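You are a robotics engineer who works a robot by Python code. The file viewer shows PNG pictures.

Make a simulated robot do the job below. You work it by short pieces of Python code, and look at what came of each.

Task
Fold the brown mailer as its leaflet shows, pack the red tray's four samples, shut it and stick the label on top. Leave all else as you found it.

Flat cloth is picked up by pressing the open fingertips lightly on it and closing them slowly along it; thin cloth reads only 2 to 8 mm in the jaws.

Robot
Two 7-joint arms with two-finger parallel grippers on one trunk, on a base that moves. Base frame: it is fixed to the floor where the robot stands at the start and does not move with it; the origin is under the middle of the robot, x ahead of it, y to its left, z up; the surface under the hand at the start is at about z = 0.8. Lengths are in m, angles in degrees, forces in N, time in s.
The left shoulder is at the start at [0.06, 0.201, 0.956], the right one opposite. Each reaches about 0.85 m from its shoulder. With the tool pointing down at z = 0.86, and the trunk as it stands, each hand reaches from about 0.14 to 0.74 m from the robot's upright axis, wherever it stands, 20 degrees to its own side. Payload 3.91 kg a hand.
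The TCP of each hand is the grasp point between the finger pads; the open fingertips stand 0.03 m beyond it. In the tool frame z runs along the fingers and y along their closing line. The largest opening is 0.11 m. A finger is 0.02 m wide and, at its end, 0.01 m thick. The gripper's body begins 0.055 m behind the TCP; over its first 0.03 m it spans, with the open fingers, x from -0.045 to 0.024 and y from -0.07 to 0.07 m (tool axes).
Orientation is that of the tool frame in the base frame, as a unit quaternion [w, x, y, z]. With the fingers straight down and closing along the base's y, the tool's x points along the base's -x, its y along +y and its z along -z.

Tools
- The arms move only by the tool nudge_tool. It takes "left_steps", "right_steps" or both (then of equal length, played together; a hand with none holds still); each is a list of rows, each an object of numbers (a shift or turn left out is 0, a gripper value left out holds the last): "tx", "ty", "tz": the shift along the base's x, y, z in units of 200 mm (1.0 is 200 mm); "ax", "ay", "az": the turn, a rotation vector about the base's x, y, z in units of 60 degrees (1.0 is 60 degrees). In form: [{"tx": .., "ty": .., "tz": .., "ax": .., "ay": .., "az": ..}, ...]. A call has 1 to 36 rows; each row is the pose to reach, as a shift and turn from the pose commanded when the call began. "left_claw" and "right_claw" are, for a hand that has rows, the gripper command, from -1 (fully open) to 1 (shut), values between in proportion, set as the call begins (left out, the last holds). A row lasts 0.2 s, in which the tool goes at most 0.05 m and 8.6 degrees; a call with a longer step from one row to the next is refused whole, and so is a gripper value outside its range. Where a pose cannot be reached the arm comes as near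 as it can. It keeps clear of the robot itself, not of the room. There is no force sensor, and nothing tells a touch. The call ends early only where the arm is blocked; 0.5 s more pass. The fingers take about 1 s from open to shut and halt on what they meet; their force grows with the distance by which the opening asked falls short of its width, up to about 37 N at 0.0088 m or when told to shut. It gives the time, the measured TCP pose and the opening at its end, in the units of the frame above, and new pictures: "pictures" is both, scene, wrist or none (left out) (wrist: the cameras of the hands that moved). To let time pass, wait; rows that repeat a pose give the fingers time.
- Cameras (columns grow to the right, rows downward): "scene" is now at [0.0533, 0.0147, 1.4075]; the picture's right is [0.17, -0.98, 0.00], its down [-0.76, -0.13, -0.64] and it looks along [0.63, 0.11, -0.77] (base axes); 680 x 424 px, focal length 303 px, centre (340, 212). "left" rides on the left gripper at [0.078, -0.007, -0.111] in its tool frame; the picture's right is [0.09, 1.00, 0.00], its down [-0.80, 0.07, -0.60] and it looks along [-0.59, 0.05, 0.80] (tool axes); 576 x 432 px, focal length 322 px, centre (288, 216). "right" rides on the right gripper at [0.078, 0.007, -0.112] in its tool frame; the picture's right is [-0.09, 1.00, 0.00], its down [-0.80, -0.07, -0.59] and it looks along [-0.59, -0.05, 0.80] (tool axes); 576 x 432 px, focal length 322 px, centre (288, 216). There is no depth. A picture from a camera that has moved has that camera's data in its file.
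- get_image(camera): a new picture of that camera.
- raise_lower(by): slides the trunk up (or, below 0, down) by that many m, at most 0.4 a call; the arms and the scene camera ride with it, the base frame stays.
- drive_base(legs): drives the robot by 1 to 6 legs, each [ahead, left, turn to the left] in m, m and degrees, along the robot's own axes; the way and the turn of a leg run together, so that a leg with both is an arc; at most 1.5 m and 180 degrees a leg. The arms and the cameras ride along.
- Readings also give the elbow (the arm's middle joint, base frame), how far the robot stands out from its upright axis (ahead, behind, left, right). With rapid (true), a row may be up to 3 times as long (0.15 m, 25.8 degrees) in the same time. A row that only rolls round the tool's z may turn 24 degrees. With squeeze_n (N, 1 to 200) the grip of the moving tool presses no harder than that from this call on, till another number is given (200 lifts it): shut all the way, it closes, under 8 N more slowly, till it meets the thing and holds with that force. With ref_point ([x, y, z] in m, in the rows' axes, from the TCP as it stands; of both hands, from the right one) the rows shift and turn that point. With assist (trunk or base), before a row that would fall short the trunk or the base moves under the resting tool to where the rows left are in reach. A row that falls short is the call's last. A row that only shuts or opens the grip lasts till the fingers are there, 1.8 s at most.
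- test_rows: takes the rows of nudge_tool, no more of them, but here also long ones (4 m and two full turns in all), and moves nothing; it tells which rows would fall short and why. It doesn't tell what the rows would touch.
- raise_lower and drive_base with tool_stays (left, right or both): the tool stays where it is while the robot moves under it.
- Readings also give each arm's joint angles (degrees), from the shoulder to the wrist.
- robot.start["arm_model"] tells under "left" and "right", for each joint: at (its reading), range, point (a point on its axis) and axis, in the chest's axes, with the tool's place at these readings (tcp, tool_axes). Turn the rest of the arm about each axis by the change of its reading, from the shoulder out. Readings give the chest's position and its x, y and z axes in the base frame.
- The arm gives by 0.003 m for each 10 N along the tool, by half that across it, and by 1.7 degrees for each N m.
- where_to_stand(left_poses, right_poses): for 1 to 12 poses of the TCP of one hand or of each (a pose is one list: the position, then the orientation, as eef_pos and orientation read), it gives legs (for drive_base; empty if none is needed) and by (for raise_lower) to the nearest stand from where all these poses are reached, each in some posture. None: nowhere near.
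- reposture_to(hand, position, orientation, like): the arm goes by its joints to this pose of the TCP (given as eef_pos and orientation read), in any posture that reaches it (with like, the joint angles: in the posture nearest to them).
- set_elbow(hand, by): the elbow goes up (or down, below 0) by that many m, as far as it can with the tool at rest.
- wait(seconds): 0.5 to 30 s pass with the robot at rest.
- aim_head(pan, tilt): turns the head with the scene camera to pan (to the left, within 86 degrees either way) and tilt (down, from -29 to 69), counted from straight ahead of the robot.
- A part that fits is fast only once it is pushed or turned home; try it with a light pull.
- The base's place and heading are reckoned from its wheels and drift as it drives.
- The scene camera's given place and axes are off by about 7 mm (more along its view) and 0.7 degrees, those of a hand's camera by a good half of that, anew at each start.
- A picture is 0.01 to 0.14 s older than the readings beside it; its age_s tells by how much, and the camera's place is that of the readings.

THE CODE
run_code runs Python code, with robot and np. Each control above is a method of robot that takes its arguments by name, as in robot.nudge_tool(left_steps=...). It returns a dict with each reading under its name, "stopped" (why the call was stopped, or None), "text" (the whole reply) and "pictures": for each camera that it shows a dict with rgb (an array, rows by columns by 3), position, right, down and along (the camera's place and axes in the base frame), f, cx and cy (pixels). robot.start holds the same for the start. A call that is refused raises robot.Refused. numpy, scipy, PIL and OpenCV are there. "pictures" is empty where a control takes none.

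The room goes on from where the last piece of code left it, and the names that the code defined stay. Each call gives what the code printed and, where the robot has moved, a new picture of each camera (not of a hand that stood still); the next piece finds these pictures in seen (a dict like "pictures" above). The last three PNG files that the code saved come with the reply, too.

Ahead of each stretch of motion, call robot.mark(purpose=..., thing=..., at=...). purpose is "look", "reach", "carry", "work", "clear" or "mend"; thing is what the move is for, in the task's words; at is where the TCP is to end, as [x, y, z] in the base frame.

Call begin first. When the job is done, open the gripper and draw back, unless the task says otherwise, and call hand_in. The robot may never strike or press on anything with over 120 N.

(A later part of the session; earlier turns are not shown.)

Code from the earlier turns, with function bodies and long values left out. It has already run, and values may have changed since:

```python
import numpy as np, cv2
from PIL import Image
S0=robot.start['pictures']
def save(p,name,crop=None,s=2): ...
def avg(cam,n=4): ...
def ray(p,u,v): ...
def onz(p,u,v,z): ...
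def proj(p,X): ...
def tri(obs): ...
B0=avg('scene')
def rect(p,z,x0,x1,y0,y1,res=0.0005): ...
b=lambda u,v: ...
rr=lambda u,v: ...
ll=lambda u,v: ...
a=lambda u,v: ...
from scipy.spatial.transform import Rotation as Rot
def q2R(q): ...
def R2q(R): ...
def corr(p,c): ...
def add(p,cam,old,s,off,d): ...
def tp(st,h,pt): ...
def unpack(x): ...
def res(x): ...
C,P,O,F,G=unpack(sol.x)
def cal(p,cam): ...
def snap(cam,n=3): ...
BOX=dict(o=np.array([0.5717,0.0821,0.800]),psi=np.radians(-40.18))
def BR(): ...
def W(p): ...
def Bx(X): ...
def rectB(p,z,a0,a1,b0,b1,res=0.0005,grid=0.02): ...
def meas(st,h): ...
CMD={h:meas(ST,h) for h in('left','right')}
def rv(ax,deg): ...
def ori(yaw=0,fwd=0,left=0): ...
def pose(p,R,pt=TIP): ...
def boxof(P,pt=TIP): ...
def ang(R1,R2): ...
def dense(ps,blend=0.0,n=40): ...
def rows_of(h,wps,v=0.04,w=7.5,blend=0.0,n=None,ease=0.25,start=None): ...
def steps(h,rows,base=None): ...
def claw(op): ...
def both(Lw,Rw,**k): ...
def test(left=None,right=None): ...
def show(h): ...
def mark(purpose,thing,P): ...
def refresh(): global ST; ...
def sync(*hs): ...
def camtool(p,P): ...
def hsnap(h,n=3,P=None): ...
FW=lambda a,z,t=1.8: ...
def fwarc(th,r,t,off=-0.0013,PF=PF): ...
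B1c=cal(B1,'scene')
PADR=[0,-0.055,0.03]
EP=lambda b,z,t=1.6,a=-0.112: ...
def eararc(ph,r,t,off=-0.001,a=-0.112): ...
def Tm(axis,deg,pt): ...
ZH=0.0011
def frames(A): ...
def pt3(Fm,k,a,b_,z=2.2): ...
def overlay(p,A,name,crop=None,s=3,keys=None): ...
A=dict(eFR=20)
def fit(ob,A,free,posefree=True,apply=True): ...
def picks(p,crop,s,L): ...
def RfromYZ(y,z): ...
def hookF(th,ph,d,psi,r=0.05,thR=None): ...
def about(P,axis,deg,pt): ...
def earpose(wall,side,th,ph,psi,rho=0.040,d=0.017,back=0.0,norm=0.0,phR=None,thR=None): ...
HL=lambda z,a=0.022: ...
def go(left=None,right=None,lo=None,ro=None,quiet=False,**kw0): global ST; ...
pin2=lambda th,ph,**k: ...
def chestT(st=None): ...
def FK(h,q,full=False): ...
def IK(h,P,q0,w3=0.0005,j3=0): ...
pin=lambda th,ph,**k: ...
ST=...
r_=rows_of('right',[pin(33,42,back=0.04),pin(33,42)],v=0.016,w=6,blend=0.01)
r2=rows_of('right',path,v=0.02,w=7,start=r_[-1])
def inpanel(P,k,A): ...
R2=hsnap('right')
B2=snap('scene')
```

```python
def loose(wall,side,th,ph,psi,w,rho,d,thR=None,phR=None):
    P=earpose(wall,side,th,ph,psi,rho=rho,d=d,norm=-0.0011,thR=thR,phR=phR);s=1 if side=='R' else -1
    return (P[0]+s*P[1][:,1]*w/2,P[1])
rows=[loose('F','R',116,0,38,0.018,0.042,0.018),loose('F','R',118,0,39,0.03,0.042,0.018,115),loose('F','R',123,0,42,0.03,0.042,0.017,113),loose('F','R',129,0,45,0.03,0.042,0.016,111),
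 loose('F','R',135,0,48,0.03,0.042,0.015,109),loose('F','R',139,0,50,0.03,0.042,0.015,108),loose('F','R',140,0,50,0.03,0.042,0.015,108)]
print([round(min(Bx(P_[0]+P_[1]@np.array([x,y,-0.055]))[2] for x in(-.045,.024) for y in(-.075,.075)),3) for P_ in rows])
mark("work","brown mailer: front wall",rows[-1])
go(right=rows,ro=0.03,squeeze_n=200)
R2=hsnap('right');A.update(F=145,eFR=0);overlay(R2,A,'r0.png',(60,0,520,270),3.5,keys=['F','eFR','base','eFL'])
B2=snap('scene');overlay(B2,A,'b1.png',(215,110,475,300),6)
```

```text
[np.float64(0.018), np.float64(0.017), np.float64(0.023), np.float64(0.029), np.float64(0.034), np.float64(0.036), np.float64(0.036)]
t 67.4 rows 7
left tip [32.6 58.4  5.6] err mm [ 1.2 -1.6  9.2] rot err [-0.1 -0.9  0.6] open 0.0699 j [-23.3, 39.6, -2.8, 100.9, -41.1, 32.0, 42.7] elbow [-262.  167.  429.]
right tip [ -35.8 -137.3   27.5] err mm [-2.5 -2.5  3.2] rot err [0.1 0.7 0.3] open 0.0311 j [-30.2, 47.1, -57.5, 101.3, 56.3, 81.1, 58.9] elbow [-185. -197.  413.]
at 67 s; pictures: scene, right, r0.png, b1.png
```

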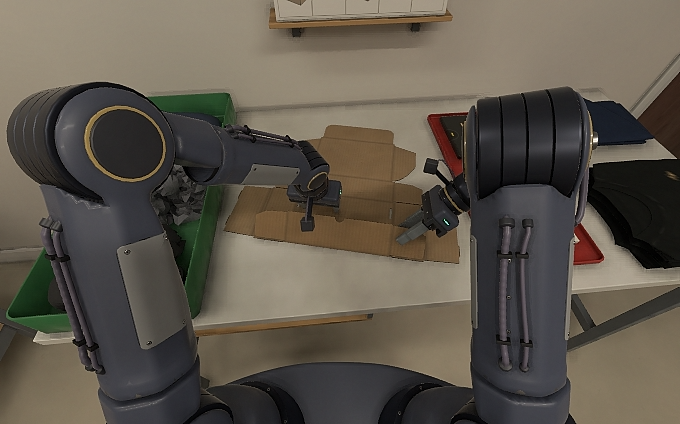

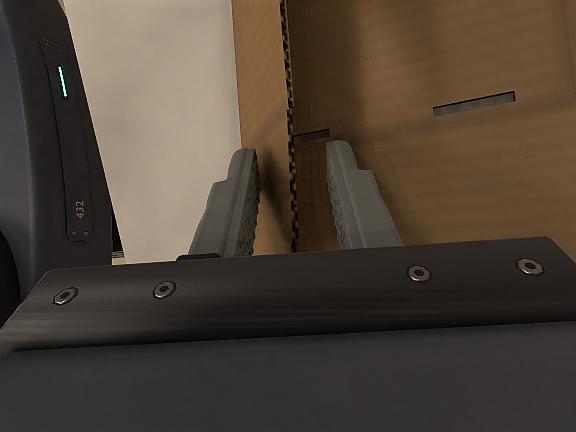

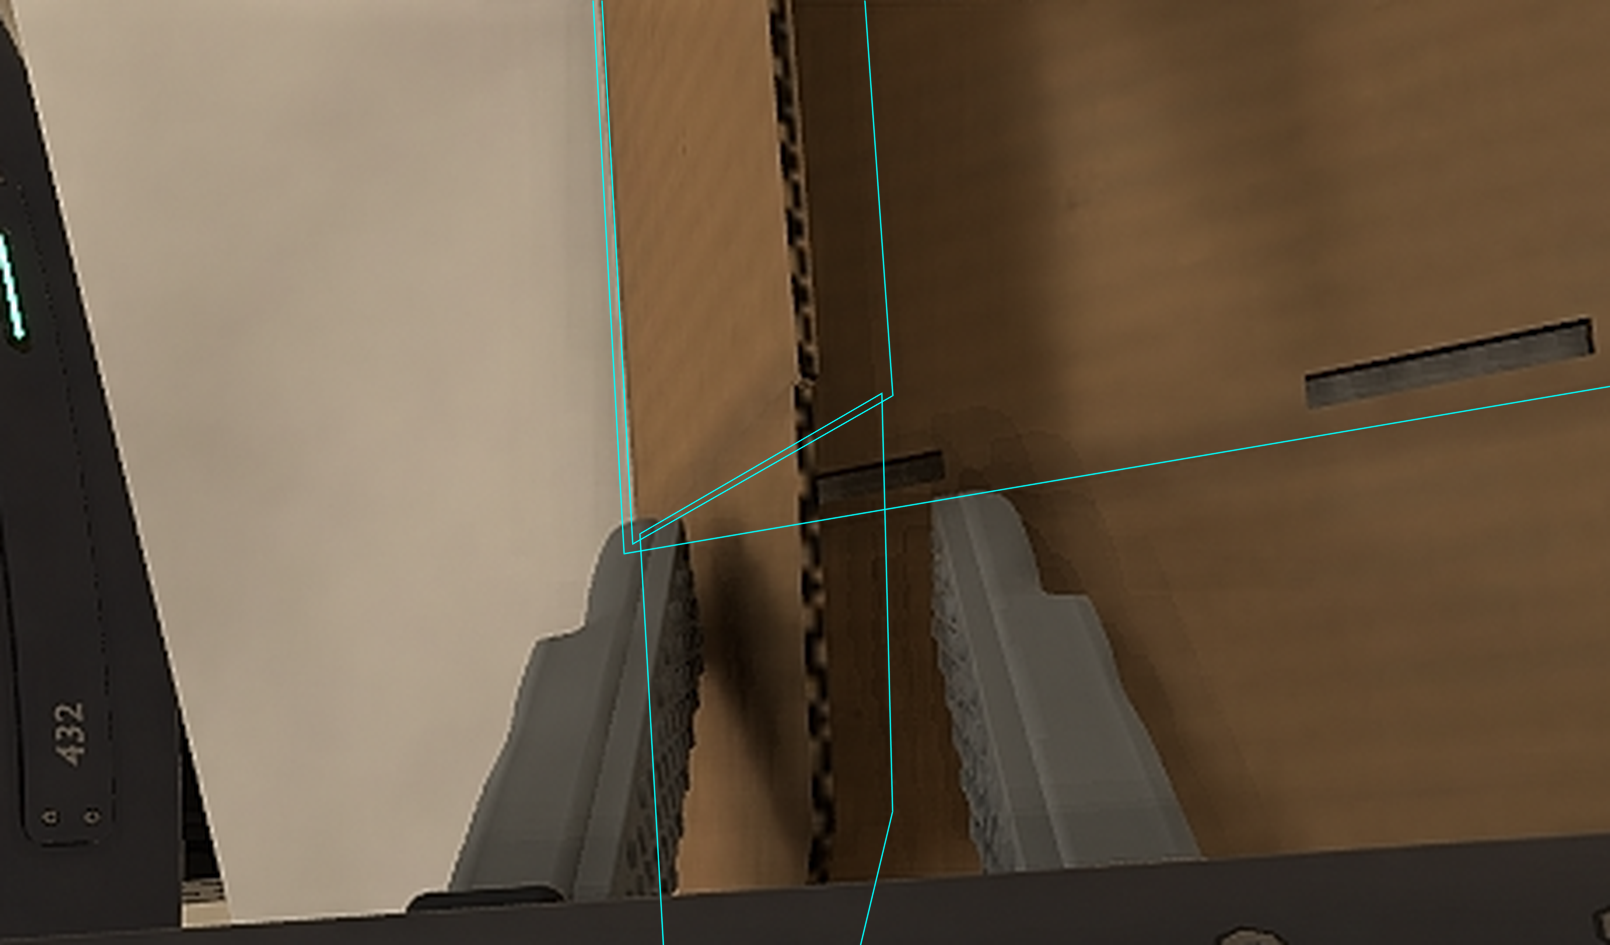

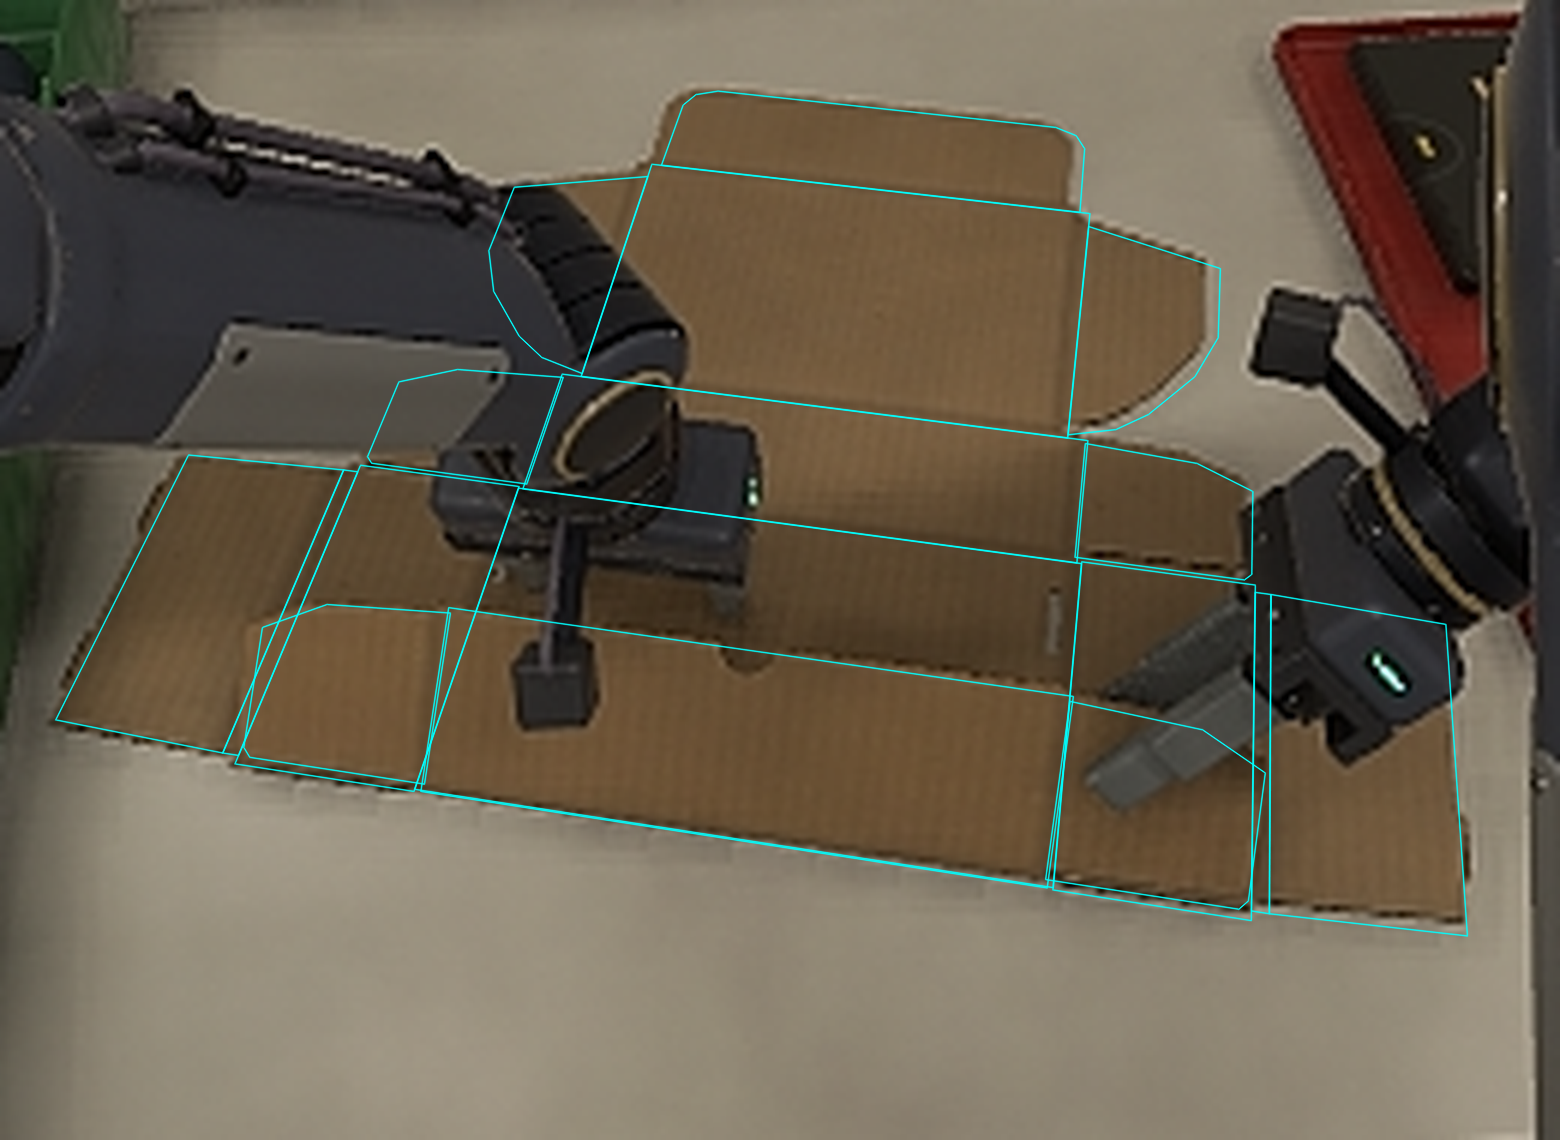

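```python
ob=picks(R2,(60,0),3.5,[('F',(-151,-121,1.1),(804,383)),('base',(-25.5,-116.5),(943,463)),('base',(25.5,-116.5),(1307,392)),('base',(58,-116.5),(1591,336))])
obS=picks(B2,(215,110),6,[('IL',(-72.6,273),(50,720)),('fR',(277,-177),(1206,264)),('IR',(-72.6,-273),(1462,921)),('eBR',(133,-194),(1245,484)),('base',(41.7,-116.5),(1054,622))])
fit(ob+obS,A,['F'])
P0=CMD['right'];print(boxof(P0,[0,-0.015,0.03])[0],[boxof(meas(ST,'right'),[x,0.025,0.03])[0] for x in(-.01,.01)])
pt=boxof(P0,[0,-0.015,0.03])[0];R0p=boxof(P0)[1]
def fwd(d,dR): return pose(np.array([-0.079,0,ZH])+rv('b',d)@(pt-[-0.079,0,ZH]),rv('b',dR)@R0p,[0,-0.015,0.03])
rows=[fwd(5,-2),fwd(9,-4),fwd(12,-5)]
print([boxof(rows[-1],[x,0.025,0.03])[0] for x in(-.01,.01)])
mark("work","brown mailer: front wall",rows[-1])
go(right=rows)
R2=hsnap('right');A.update(F=A['F']+12);overlay(R2,A,'r0.png',(60,0,520,270),3.5,keys=['F','eFR','base','eFL'])
```

```text
shift a,b mm, turn [ 0.2  -0.47  0.74] {'F': np.float64(134.9)} res [-0.   0.2 -1.1 -0.3  0.1 -0.5  0.8 -0.5  0.9  1.1  1.3 -0.   1.4  1.   0.8  0.3  0.9  0.8]
[-0.0495 -0.1337  0.0289] [array([-0.0162, -0.1442,  0.0133]), array([-0.0119, -0.1289,  0.0255])]
[array([-0.0069, -0.1418,  0.0069]), array([-0.0038, -0.1266,  0.0195])]
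t 68.3 rows 3
left tip [33.2 58.4  5.6] err mm [ 1.2 -1.7  9.2] rot err [-0.1 -1.1  0.6] open 0.0699 j [-23.4, 39.8, -2.9, 100.8, -41.3, 31.7, 42.9] elbow [-255.  171.  430.]
right tip [ -35.7 -136.4   27.2] err mm [-6.  -2.5  8.4] rot err [0.4 1.6 0.6] open 0.0327 j [-30.8, 45.8, -57.5, 103.1, 57.5, 78.0, 55.4] elbow [-189. -197.  420.]
at 68 s; pictures: scene, right, r0.png
```

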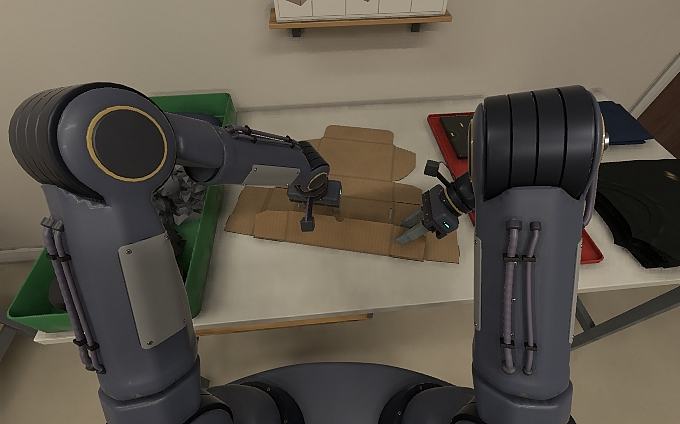

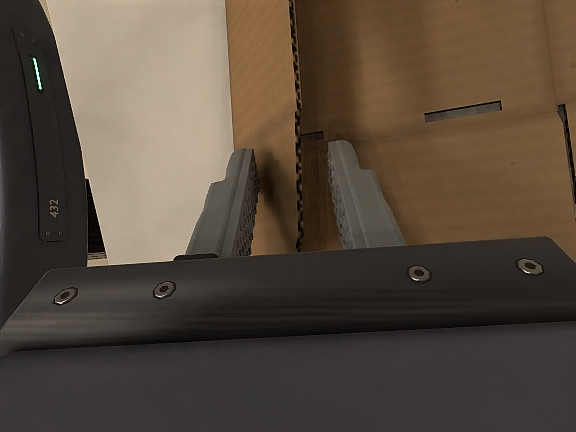

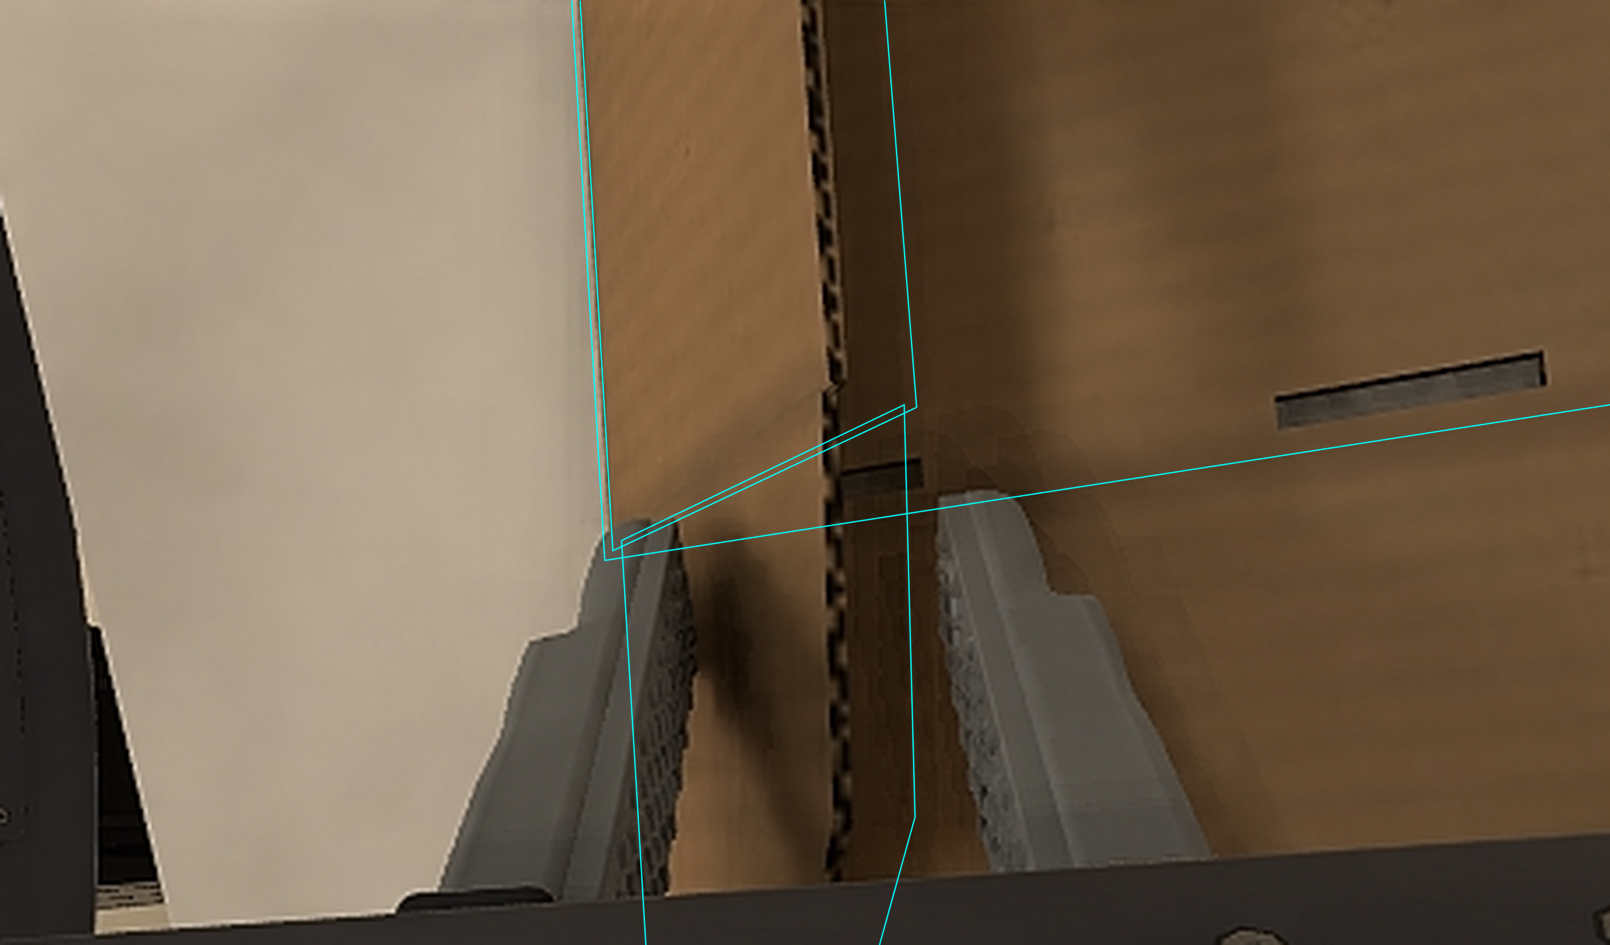

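```python
wps=[loose('F','R',125,0,50,0.04,0.044,0.017,105),loose('F','R',105,0,54,0.06,0.047,0.02,97),earpose('F','R',82,15,65,rho=0.052,d=0.035,thR=88,phR=15)]
r_=rows_of('right',wps,v=0.016,w=7,blend=0.006)
mark("clear","brown mailer: front wall",r_[-1])
go(right=r_,ro=0.06)
R2=hsnap('right');A.update(F=78,eFR=20);overlay(R2,A,'r0.png',(60,0,520,270),3.5,keys=['F','eFR','base','eFL'])
B2=snap('scene');overlay(B2,A,'b1.png',(215,110,475,300),6)
```

```text
t 70.2 rows 7
left tip [33.3 58.5  5.6] err mm [ 1.3 -1.6  9.1] rot err [-0.1 -0.8  0.6] open 0.0699 j [-23.5, 39.6, -2.8, 100.8, -41.1, 32.1, 42.8] elbow [-258.  174.  431.]
right tip [ -76.7 -152.9   54.1] err mm [0.6 0.7 0.3] rot err [-0.   0.1 -0. ] open 0.0598 j [-55.2, 34.8, -71.3, 114.8, 42.6, 62.6, 46.9] elbow [-290. -196.  472.]
at 70 s; pictures: scene, right, r0.png, b1.png
```

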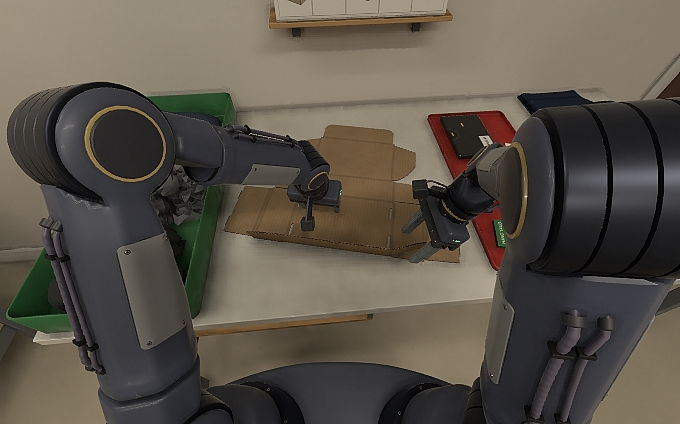

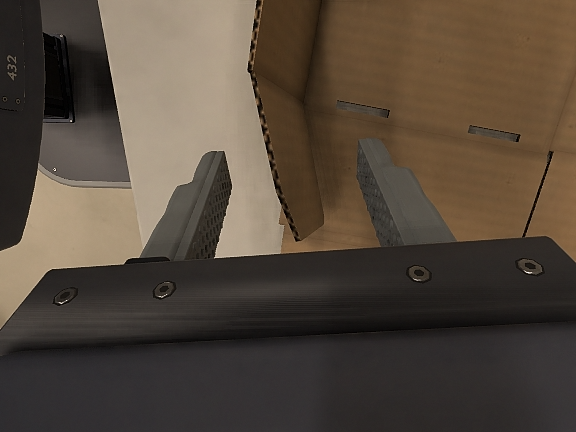

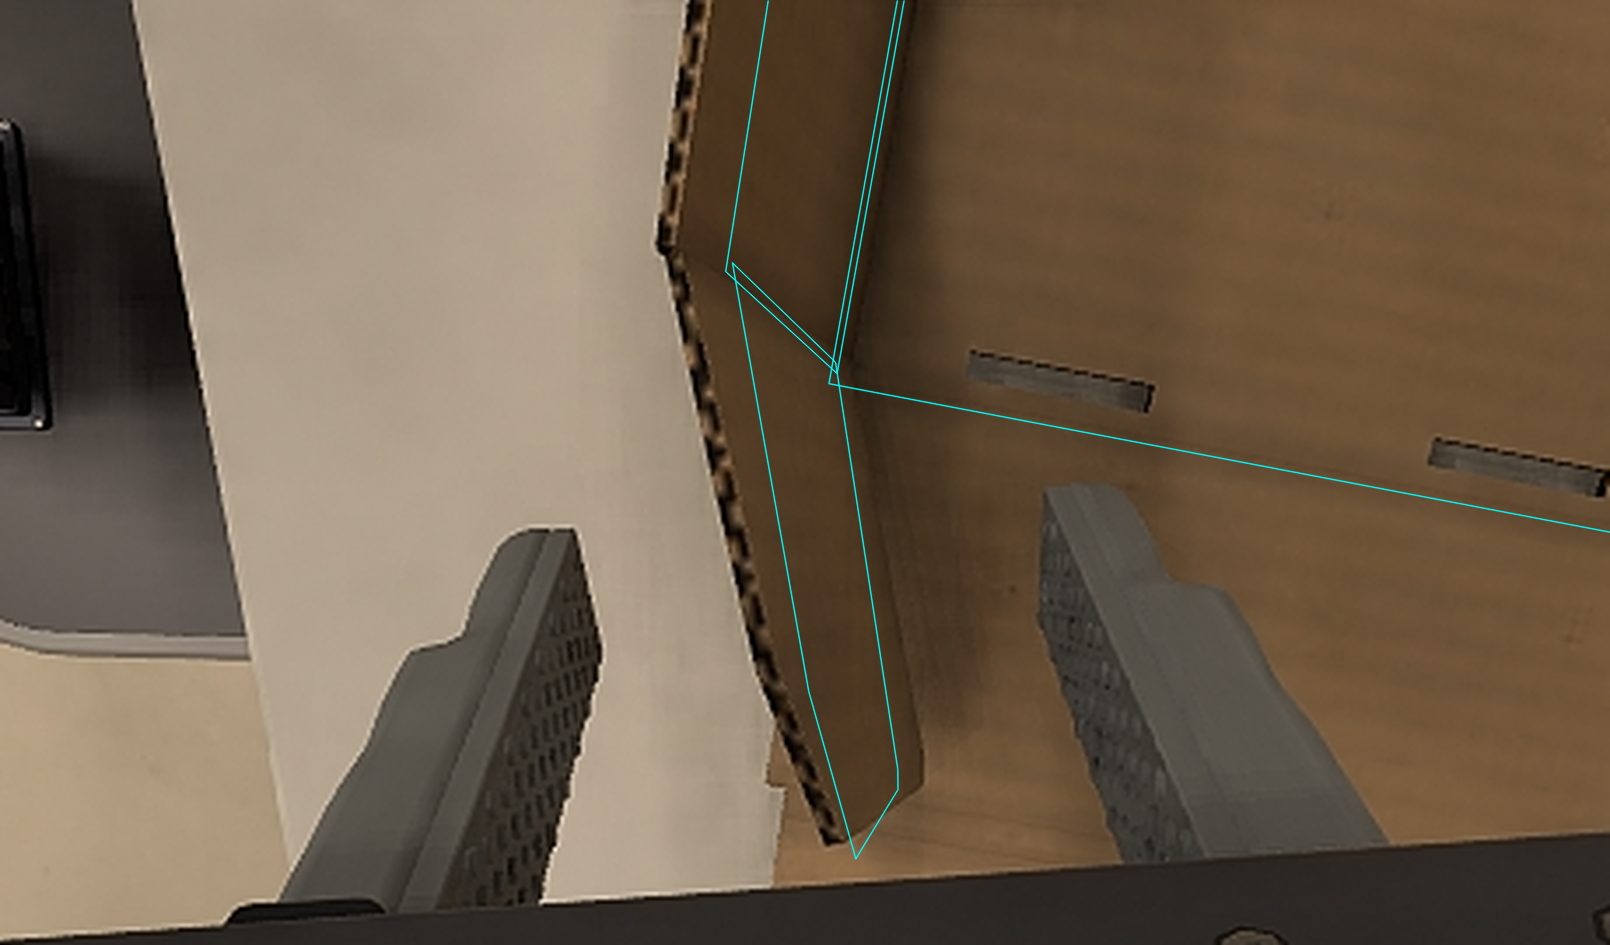

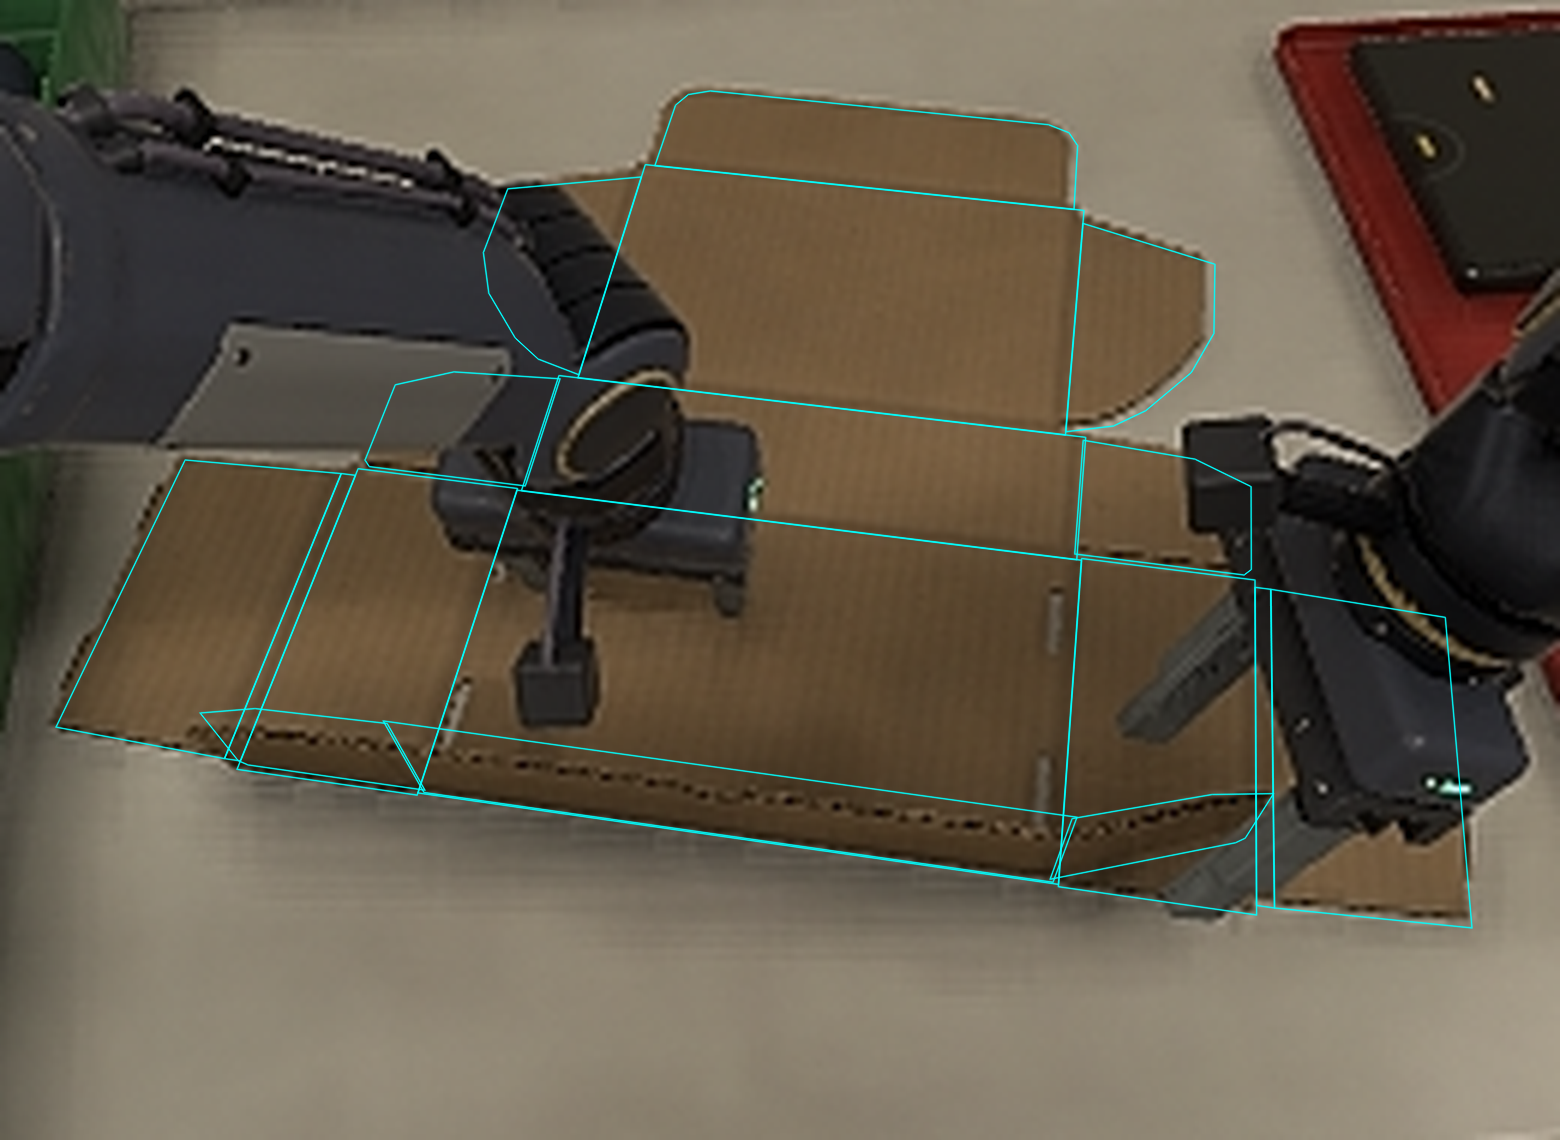

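```python
ob=picks(R2,(60,0),3.5,[('F',(-151,-121,1.1),(665,248)),('eFR',(-145.5,-169.5,1.1),(764,682)),('eFR',(-133,-194,1.1),(831,842)),('eFR',(-85.5,-194,2.2),(923,785)),('base',(-58,-116.5),(968,364)),('base',(-25.5,-116.5),(1151,398)),('base',(25.5,-116.5),(1431,451)),('base',(58,-116.5),(1607,484))])
obS=picks(B2,(215,110),6,[('IL',(-72.6,273),(53,725)),('fR',(277,-177),(1206,262)),('IR',(-72.6,-273),(1463,916)),('base',(41.7,-116.5),(1055,620)),('eFL',(-133,194),(187,733))])
fit(ob,A,['F','eFR'],apply=False);fit(obS,A,['F'],apply=False);fit(ob+obS,A,['F','eFR']);print(BOX,np.degrees(BOX['psi']))
```

```text
shift a,b mm, turn [1.46 1.09 0.06] {'F': np.float64(71.4), 'eFR': np.float64(22.3)} res [-0.6  1.6  0.5 -2.8  0.6  1.1 -1.6 -0.  -0.7 -0.4 -0.4 -0.1  0.7  0.2  1.3  0.5]
shift a,b mm, turn [2.28 2.61 0.29] {'F': np.float64(68.0)} res [-0.3 -0.2  0.  -0.6  0.2  0.3 -0.2  0.1  0.2  0.1]
shift a,b mm, turn [1.14 1.29 0.22] {'F': np.float64(71.3), 'eFR': np.float64(22.2)} res [-0.8  1.9  0.5 -2.6  0.6  1.2 -1.5 -0.  -0.6 -0.5 -0.4 -0.3  0.9 -0.3  1.6 -0.1  0.   0.2  0.6 -0.2  0.9  1.   0.3  0.6  1.  -0.9]
{'o': array([0.5781, 0.0783, 0.8   ]), 'psi': np.float64(-0.6672525266887039)} -38.23075364870306
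at 70 s; pictures: none, as the robot has not moved
```

```python
B0c=cal(B0,'scene');S0c=cal(S0['scene'],'scene')
def oldfix(p):
    Rz=Rot.from_rotvec([0,0,-O[2]]).as_matrix();q=dict(p);q['position']=Rz@(p['position']-[O[0],O[1],0])
    for k in('right','down','along'): q[k]=Rz@p[k]
    return q
B0c,S0c=oldfix(B0c),oldfix(S0c)
save(B0c,'b0.png',(395,135,545,305),7);save(B1c,'b1.png',(430,100,620,280),7)
PSI=30
pinB=lambda th,ph,**k:earpose('B','R',th,ph,PSI,rho=0.044,d=0.025,**k)
keep=dict(BOX);BOX['o']=W([-0.034,-0.009,0])
q=[0,30,0,90,0,70,0]
for nm,T_ in dict(hover=pose([0.11,-0.2,0.02],ori(0,0,1.6),PADR),pre=pinB(0,48,back=0.04),pin=pinB(0,48),p30=pinB(30,45),p60=pinB(60,28),p84=pinB(84,2),p113=pinB(113,0)).items():
    for j3 in(0,25):
        q2,e=IK('right',T_,q,j3=j3);print(nm,q2.round(0),round(e,4),(Bx(FK('right',q2,True)[1][3])*1000).round(),(Bx(FK('right',q2,True)[1][5])*1000).round())
    q=q2
BOX.update(keep)
```

```text
hover [ -8.  42.  -0.  82. -21.  61.  27.] 0.0 [-132. -281.  405.] [ 110. -152.  256.]
hover [  8.  44.  25.  82. -39.  67.  39.] 0.0 [-114. -334.  374.] [ 110. -152.  256.]
pre [ 10.  67.   0.  33.  19. 109.  -7.] 0.0 [ -44. -308.  264.] [ 261. -296.  197.]
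pre [ 17.  68.  25.  33.  -1. 108.   0.] 0.0 [ -45. -340.  245.] [ 261. -296.  197.]
pin [  9.  64.   0.  45.  19. 100.  -9.] 0.0 [ -50. -307.  280.] [ 241. -273.  171.]
pin [18. 66. 25. 45. -1. 99.  0.] 0.0 [ -50. -349.  255.] [ 241. -273.  171.]
p30 [  8.  42.   0.  79.  20.  66. -32.] 0.0 [-123. -339.  383.] [ 138. -281.  222.]
p30 [ 23.  44.  25.  79.   1.  64. -19.] 0.0 [-122. -394.  353.] [ 138. -281.  222.]
p60 [ 15.  34.   0.  96.  41.  52. -82.] 0.0 [-159. -369.  404.] [  67. -322.  195.]
p60 [ 32.  36.  25.  96.  23.  46. -70.] 0.0 [-165. -424.  376.] [  67. -322.  195.]
p84 [  19.   40.    0.   91.   44.   65. -121.] 0.0 [-136. -379.  378.] [  88. -348.  163.]
p84 [  36.   42.   25.   91.   28.   58. -110.] 0.0 [-147. -437.  347.] [  88. -348.  163.]
p113 [  21.   33.    0.  107.   60.   53. -164.] 0.0 [-166. -390.  399.] [  16. -348.  150.]
p113 [  40.   36.   25.  107.   46.   44. -154.] 0.0 [-181. -446.  371.] [  16. -348.  150.]
at 70 s; pictures: b0.png, b1.png
```

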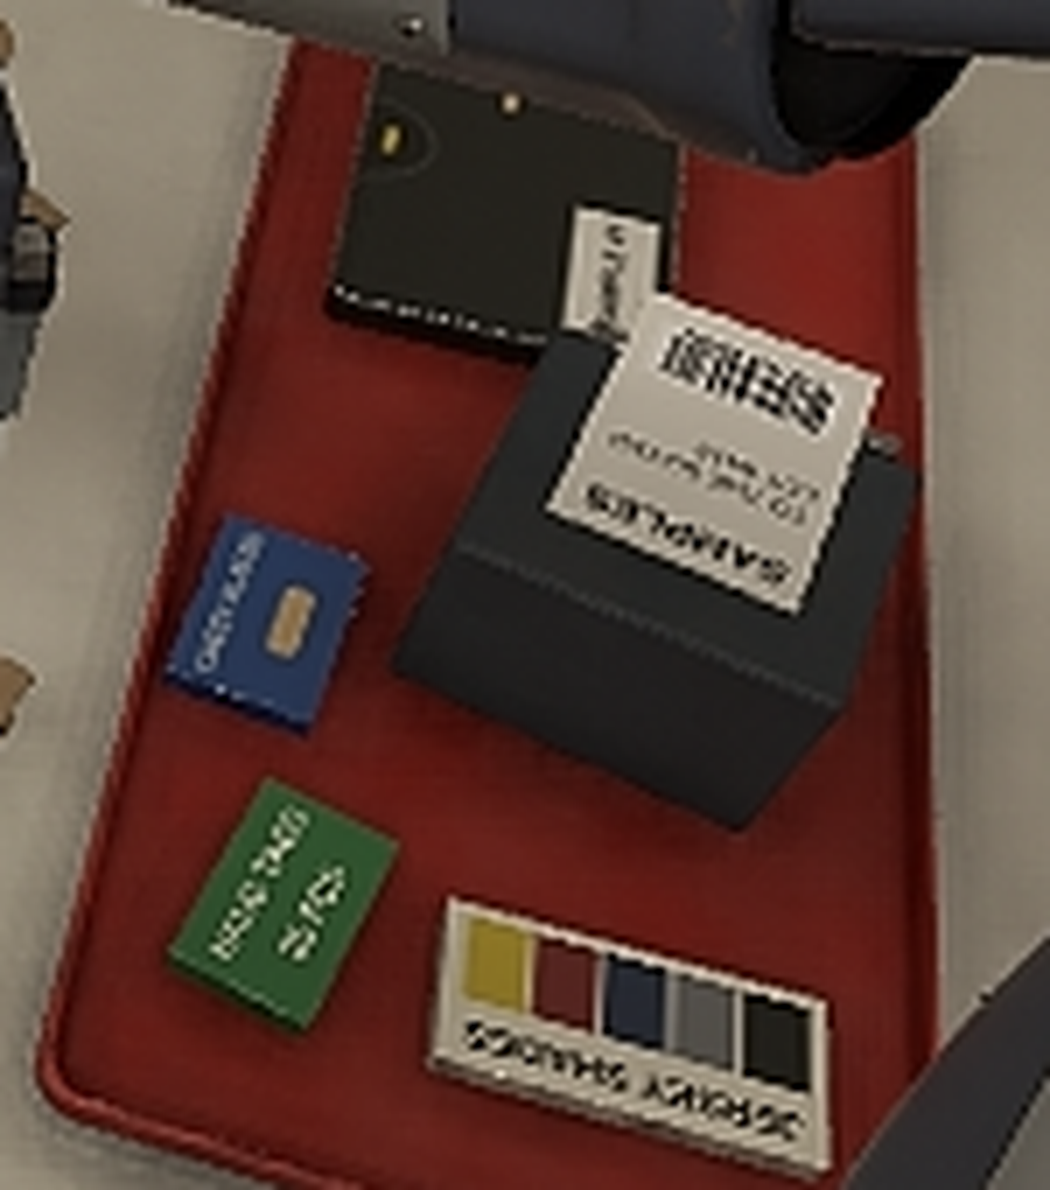

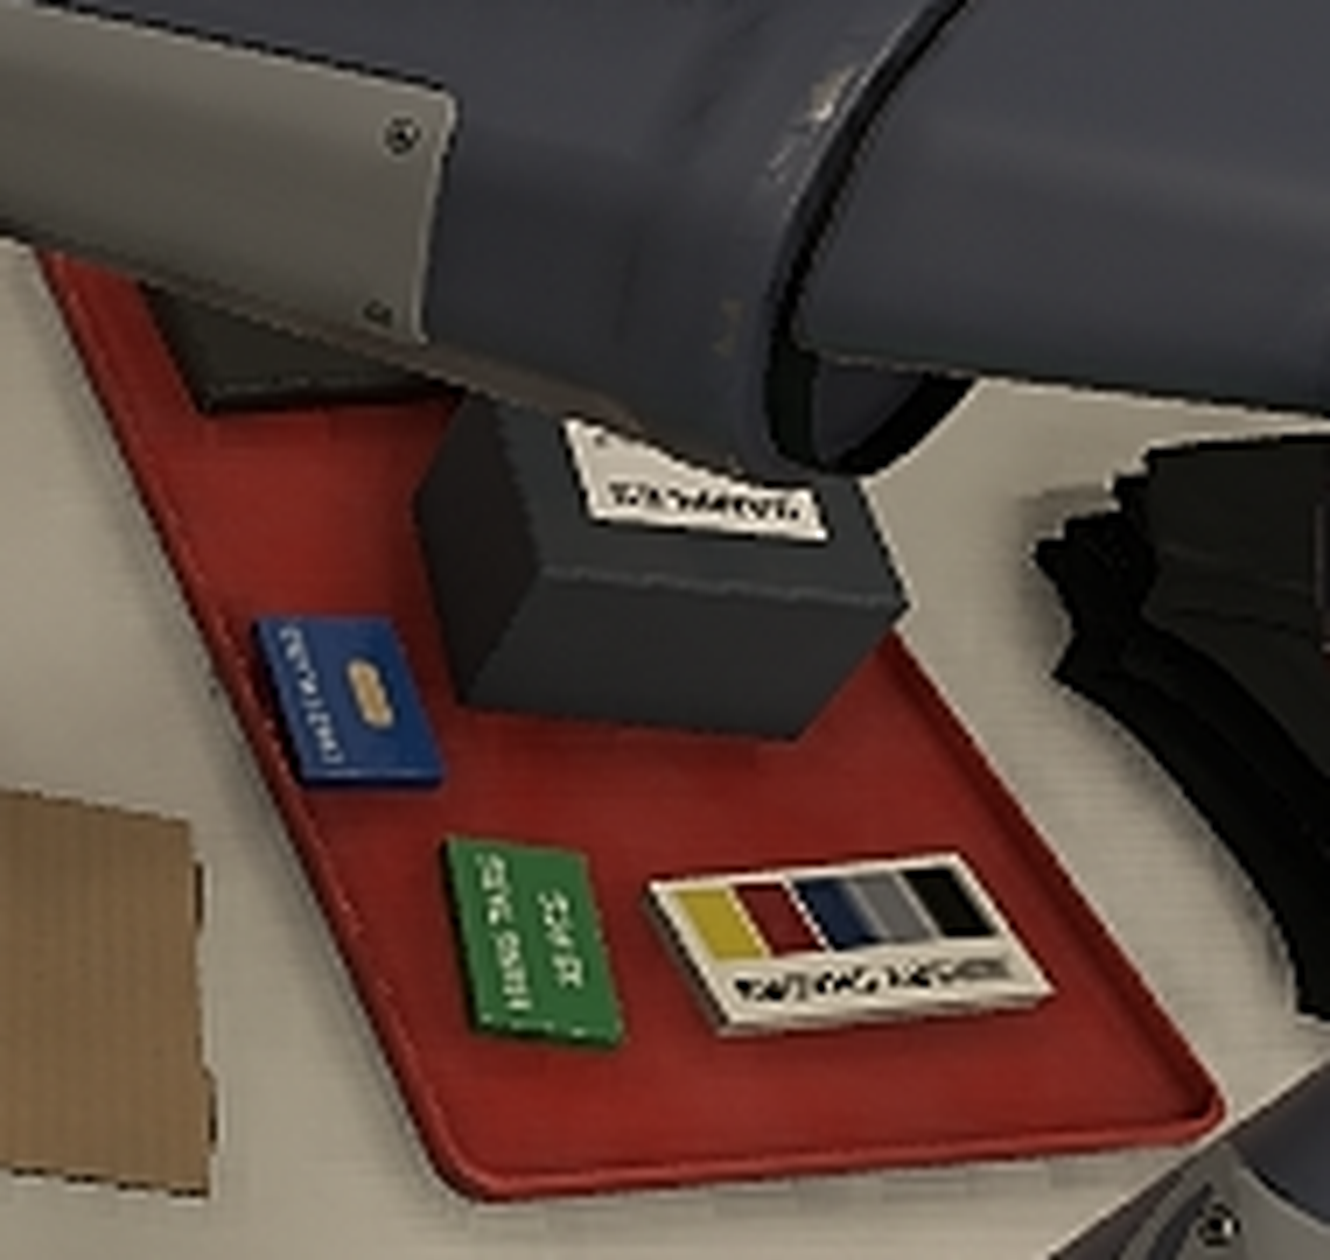

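```python
pinB1=lambda th,ph,**k:earpose('B','R',th,ph,20,rho=0.040,d=0.028,**k)
pinB=lambda th,ph,**k:earpose('B','R',th,ph,42,rho=0.041,d=0.030,**k)
CORN=[[x,y,-0.055] for x in(-.045,.024) for y in(-.075,.075)];CAMC=[[x,y,z] for x,z in((.1055,-.126),(.089,-.104),(.067,-.12)) for y in(-.008,.022)]
def low(P_): return round(min(Bx(P_[0]+P_[1]@np.array(c))[2] for c in CORN),3),round(min(Bx(P_[0]+P_[1]@np.array(c))[2] for c in CAMC),3)
q=[0,30,0,90,0,70,0]
for nm,T_ in dict(hover=pose([0.11,-0.2,0.02],ori(0,0,1.6),PADR),pre=pinB1(0,48,back=0.04),pin=pinB1(0,48),p72=pinB1(72,48),pre2=pinB(28,45,back=0.03),pin2=pinB(28,45),p60=pinB(60,28),p88=pinB(88,0),p113=pinB(113,0),p131=pinB(131,0),e45=pinB(67,45),e90=pinB(67,90),e130=pinB(67,130)).items():
    for j3 in(15,40):
        q2,e=IK('right',T_,q,j3=j3);print(nm,q2.round(0),round(e,4),(Bx(FK('right',q2,True)[1][3])*1000).round(),(Bx(FK('right',q2,True)[1][5])*1000).round(),low(T_))
    q=q2
T_=pose([0.108,-0.203,0.05],ori(0,0,1.6),PADR);q2,e=IK('right',T_,[0,40,20,80,-30,60,30],j3=25);q=np.array(ST['right_joint angles']);print(q2)
for t in np.linspace(0,1,9):
    P_=FK('right',q+(q2-q)*t);print((boxof(P_,[0,-0.03,0.03])[0]*1000).round(),(boxof(P_,[0,0.03,0.03])[0]*1000).round(),boxof(P_)[1][:,2].round(2))
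```

```text
hover [  1.  48.  15.  72. -32.  68.  32.] 0.0 [-135. -309.  369.] [ 110. -152.  256.] (np.float64(0.104), np.float64(0.155))
hover [ 14.  53.  40.  72. -51.  76.  42.] 0.0 [-116. -356.  326.] [ 110. -152.  256.] (np.float64(0.104), np.float64(0.155))
pre [15. 62. 15. 40.  8. 96. -3.] 0.0 [ -90. -349.  278.] [ 213. -311.  214.] (np.float64(0.048), np.float64(0.161))
pre [ 23.  66.  40.  40. -12.  97.   5.] 0.0 [ -89. -380.  247.] [ 213. -311.  214.] (np.float64(0.048), np.float64(0.161))
pin [15. 62. 15. 48.  8. 89. -3.] 0.0 [ -91. -348.  282.] [ 199. -286.  186.] (np.float64(0.02), np.float64(0.133))
pin [ 24.  66.  40.  48. -13.  89.   6.] 0.0 [ -91. -385.  245.] [ 199. -286.  186.] (np.float64(0.02), np.float64(0.133))
p72 [ 23.  29.  15. 118. -78. -20.  39.] 0.0 [-221. -403.  413.] [ -60. -286.  173.] (np.float64(0.056), np.float64(0.042))
p72 [ 43.  34.  40. 118. -71.  -8.  24.] 0.0 [-223. -460.  374.] [ -60. -286.  173.] (np.float64(0.056), np.float64(0.042))
pre2 [ 12.  57.  15.  46.   2.  94. -18.] 0.0 [-102. -343.  309.] [ 196. -280.  245.] (np.float64(0.079), np.float64(0.168))
pre2 [ 21.  61.  40.  46. -17.  95.  -9.] 0.0 [ -98. -378.  275.] [ 196. -280.  245.] (np.float64(0.079), np.float64(0.168))
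pin2 [ 12.  57.  15.  52.   3.  88. -18.] 0.0 [-103. -342.  310.] [ 186. -265.  222.] (np.float64(0.055), np.float64(0.144))
pin2 [ 22.  61.  40.  52. -17.  89.  -8.] 0.0 [ -99. -382.  272.] [ 186. -265.  222.] (np.float64(0.055), np.float64(0.144))
p60 [ 19.  41.  15.  81.  13.  59. -57.] 0.0 [-164. -388.  372.] [  95. -301.  221.] (np.float64(0.063), np.float64(0.098))
p60 [ 33.  46.  40.  81.  -8.  58. -43.] 0.0 [-162. -440.  330.] [  95. -301.  221.] (np.float64(0.063), np.float64(0.098))
p88 [  23.   41.   15.   83.   22.   59. -104.] 0.0 [-166. -401.  366.] [  86. -324.  199.] (np.float64(0.078), np.float64(0.065))
p88 [ 38.  47.  40.  83.   0.  56. -90.] 0.0 [-169. -455.  323.] [  86. -324.  199.] (np.float64(0.078), np.float64(0.065))
p113 [  26.   32.   15.  104.   42.   36. -143.] 0.0 [-208. -413.  397.] [   2. -324.  184.] (np.float64(0.045), np.float64(0.052))
p113 [  44.   38.   40.  104.   16.   30. -123.] 0.0 [-213. -469.  358.] [   2. -324.  184.] (np.float64(0.045), np.float64(0.052))
p131 [  30.   32.   15.  115.   77.   30. -194.] 0.0 [-216. -422.  397.] [ -51. -324.  151.] (np.float64(0.012), np.float64(0.035))
p131 [  49.   37.   40.  115.   58.   18. -181.] 0.0 [-226. -481.  356.] [ -51. -324.  151.] (np.float64(0.012), np.float64(0.035))
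e45 [ 15.  31.  15.  98.   6.  35. -40.] 0.0 [-208. -381.  414.] [  23. -265.  240.] (np.float64(0.084), np.float64(0.111))
e45 [ 33.  36.  40.  98. -20.  36. -20.] 0.0 [-201. -433.  377.] [  23. -265.  240.] (np.float64(0.084), np.float64(0.111))
e90 [ -6.  32.  15. 103. -60.  44.  67.] 0.0 [-205. -318.  432.] [ -32. -120.  264.] (np.float64(0.117), np.float64(0.134))
e90 [ 12.  38.  40. 103. -73.  55.  73.] 0.0 [-175. -365.  393.] [ -32. -120.  264.] (np.float64(0.117), np.float64(0.134))
e130 [-18.  52.  15.  80. -62.  82.  98.] 0.0 [-145. -221.  381.] [ 12.  12. 245.] (np.float64(0.089), np.float64(0.112))
e130 [ -4.  58.  40.  80. -78.  95. 103.] 0.0 [-105. -264.  332.] [ 12.  12. 245.] (np.float64(0.089), np.float64(0.112))
[  5.2822  46.5829  24.9919  70.6657 -37.5732  74.0973  35.0724]
[-109. -163.   55.] [ -51. -148.   57.] [-0.08  0.41 -0.91]
[-106. -168.   41.] [ -54. -139.   39.] [-0.2   0.31 -0.93]
[ -96. -172.   29.] [ -52. -132.   25.] [-0.28  0.2  -0.94]
[ -78. -173.   21.] [ -43. -125.   15.] [-0.32  0.11 -0.94]
[ -53. -172.   15.] [ -27. -118.    9.] [-0.31  0.04 -0.95]
[ -20. -169.   14.] [  -4. -112.   10.] [-0.27  0.   -0.96]
[  19. -166.   19.] [  27. -107.   16.] [-0.2  -0.01 -0.98]
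[  62. -168.   31.] [  65. -108.   30.] [-0.11  0.   -0.99]
[ 108. -178.   51.] [ 108. -118.   52.] [ 0.    0.03 -1.  ]
at 70 s; pictures: none, as the robot has not moved
```

```python
def repost(h,T_,q2):
    global ST
    ST=robot.reposture_to(hand=h,position=[float(x) for x in T_[0]],orientation=[float(x) for x in R2q(T_[1])],like=[float(x) for x in q2]);CMD[h]=T_;print('t',ST['time'],ST['stopped']);show(h)
T_=pose([0.106,-0.203,0.035],ori(0,0,1.6),PADR)
P0=CMD['right'];p,R=boxof(P0)
Pm=pose([-0.015,-0.152,0.10],Rot.from_rotvec(0.3*Rot.from_matrix(ori()@R.T).as_rotvec()).as_matrix()@R)
r_=rows_of('right',[pose(p+[0,-0.005,0.04],R),Pm],v=0.04,blend=0.015)
mark("reach","brown mailer: back wall, by its right ear",T_)
go(right=r_,ro=0.11)
q2,e=IK('right',T_,[0,40,20,80,-30,60,30],j3=28);q=np.array(ST['right_joint angles'])
pp=np.array([[boxof(FK('right',q+(q2-q)*t),[0,y,0.03])[0] for y in(-.06,.06)] for t in np.linspace(0,1,9)]);print((pp.reshape(9,6)*1000).round())
```

```text
t 71.5 rows 5
left tip [32.4 57.   5.6] err mm [ 1.3 -1.6  9.1] rot err [-0.2 -0.8  0.6] open 0.0699 j [-23.5, 39.6, -2.8, 100.9, -41.1, 32.1, 42.8] elbow [-259.  174.  431.]
right tip [ -13.6 -150.2   99.5] err mm [ 1.4  1.8 -0.5] rot err [-0.3  0.3  0.3] open 0.1097 j [-49.7, 39.1, -65.1, 94.3, 32.5, 74.0, 39.3] elbow [-266. -181.  460.]
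[[ -62. -188.   95.   32. -115.  105.]
 [ -59. -197.   74.   23. -110.   73.]
 [ -51. -204.   57.   17. -106.   47.]
 [ -37. -208.   42.   16. -101.   28.]
 [ -17. -209.   30.   21.  -96.   16.]
 [   8. -207.   22.   33.  -91.   10.]
 [  37. -205.   19.   51.  -86.   12.]
 [  70. -204.   23.   75.  -84.   21.]
 [ 106. -208.   35.  106.  -88.   38.]]
at 72 s; pictures: scene, right
```

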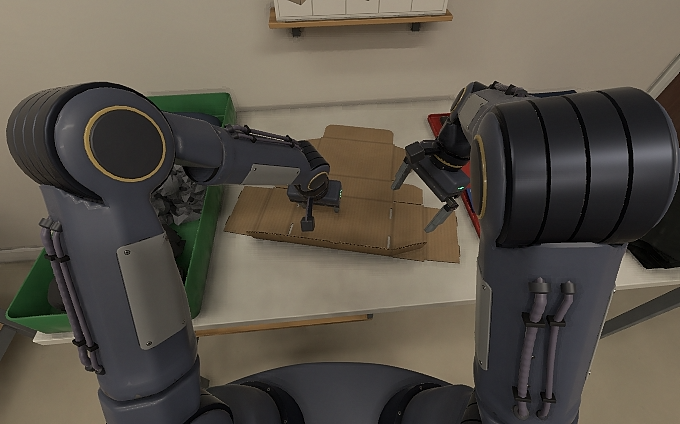

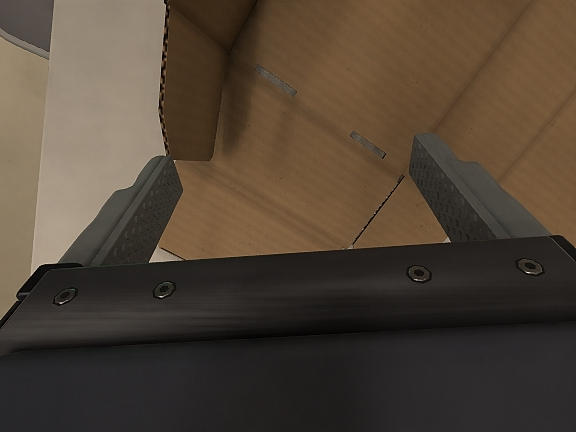

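```python
T_=pose([0.104,-0.203,0.065],ori(0,0,1.6),PADR);q2,e=IK('right',T_,[0,40,20,80,-30,60,30],j3=28)
EP=lambda b,z,t=1.6,a=0.104:pose([a,b,z],ori(0,0,t),PADR)
mark("reach","brown mailer: back wall, by its right ear",EP(-0.2,-0.002))
repost('right',T_,q2)
go(right=rows_of('right',[EP(-0.2025,0.012),EP(-0.202,-0.0015)],v=0.02))
R2=hsnap('right')
Image.fromarray(rectB(R2,0.0022,0.02,0.18,-0.24,-0.06,0.00016,0.01)).save('t2.png')
```

```text
t 74.7 None
right tip [ 104.2 -148.1   66.9] err mm [ 0.2 -0.1  0.4] rot err [-0.1  0.2 -0.2] open 0.1097 j [5.2, 44.9, 25.9, 70.8, -37.2, 76.0, 35.3] elbow [-141. -331.  372.]
t 75.7 rows 4
left tip [32.4 57.1  5.6] err mm [ 1.3 -1.6  9.1] rot err [-0.1 -0.8  0.6] open 0.0699 j [-23.5, 39.6, -2.9, 101.0, -41.2, 31.9, 42.8] elbow [-256.  168.  427.]
right tip [ 103.9 -146.1    1.5] err mm [-0.1  1.   1.5] rot err [-0.1  0.3 -0. ] open 0.1096 j [6.3, 49.3, 23.1, 75.1, -39.2, 67.3, 37.0] elbow [-129. -325.  353.]
at 76 s; pictures: scene, right, t2.png
```

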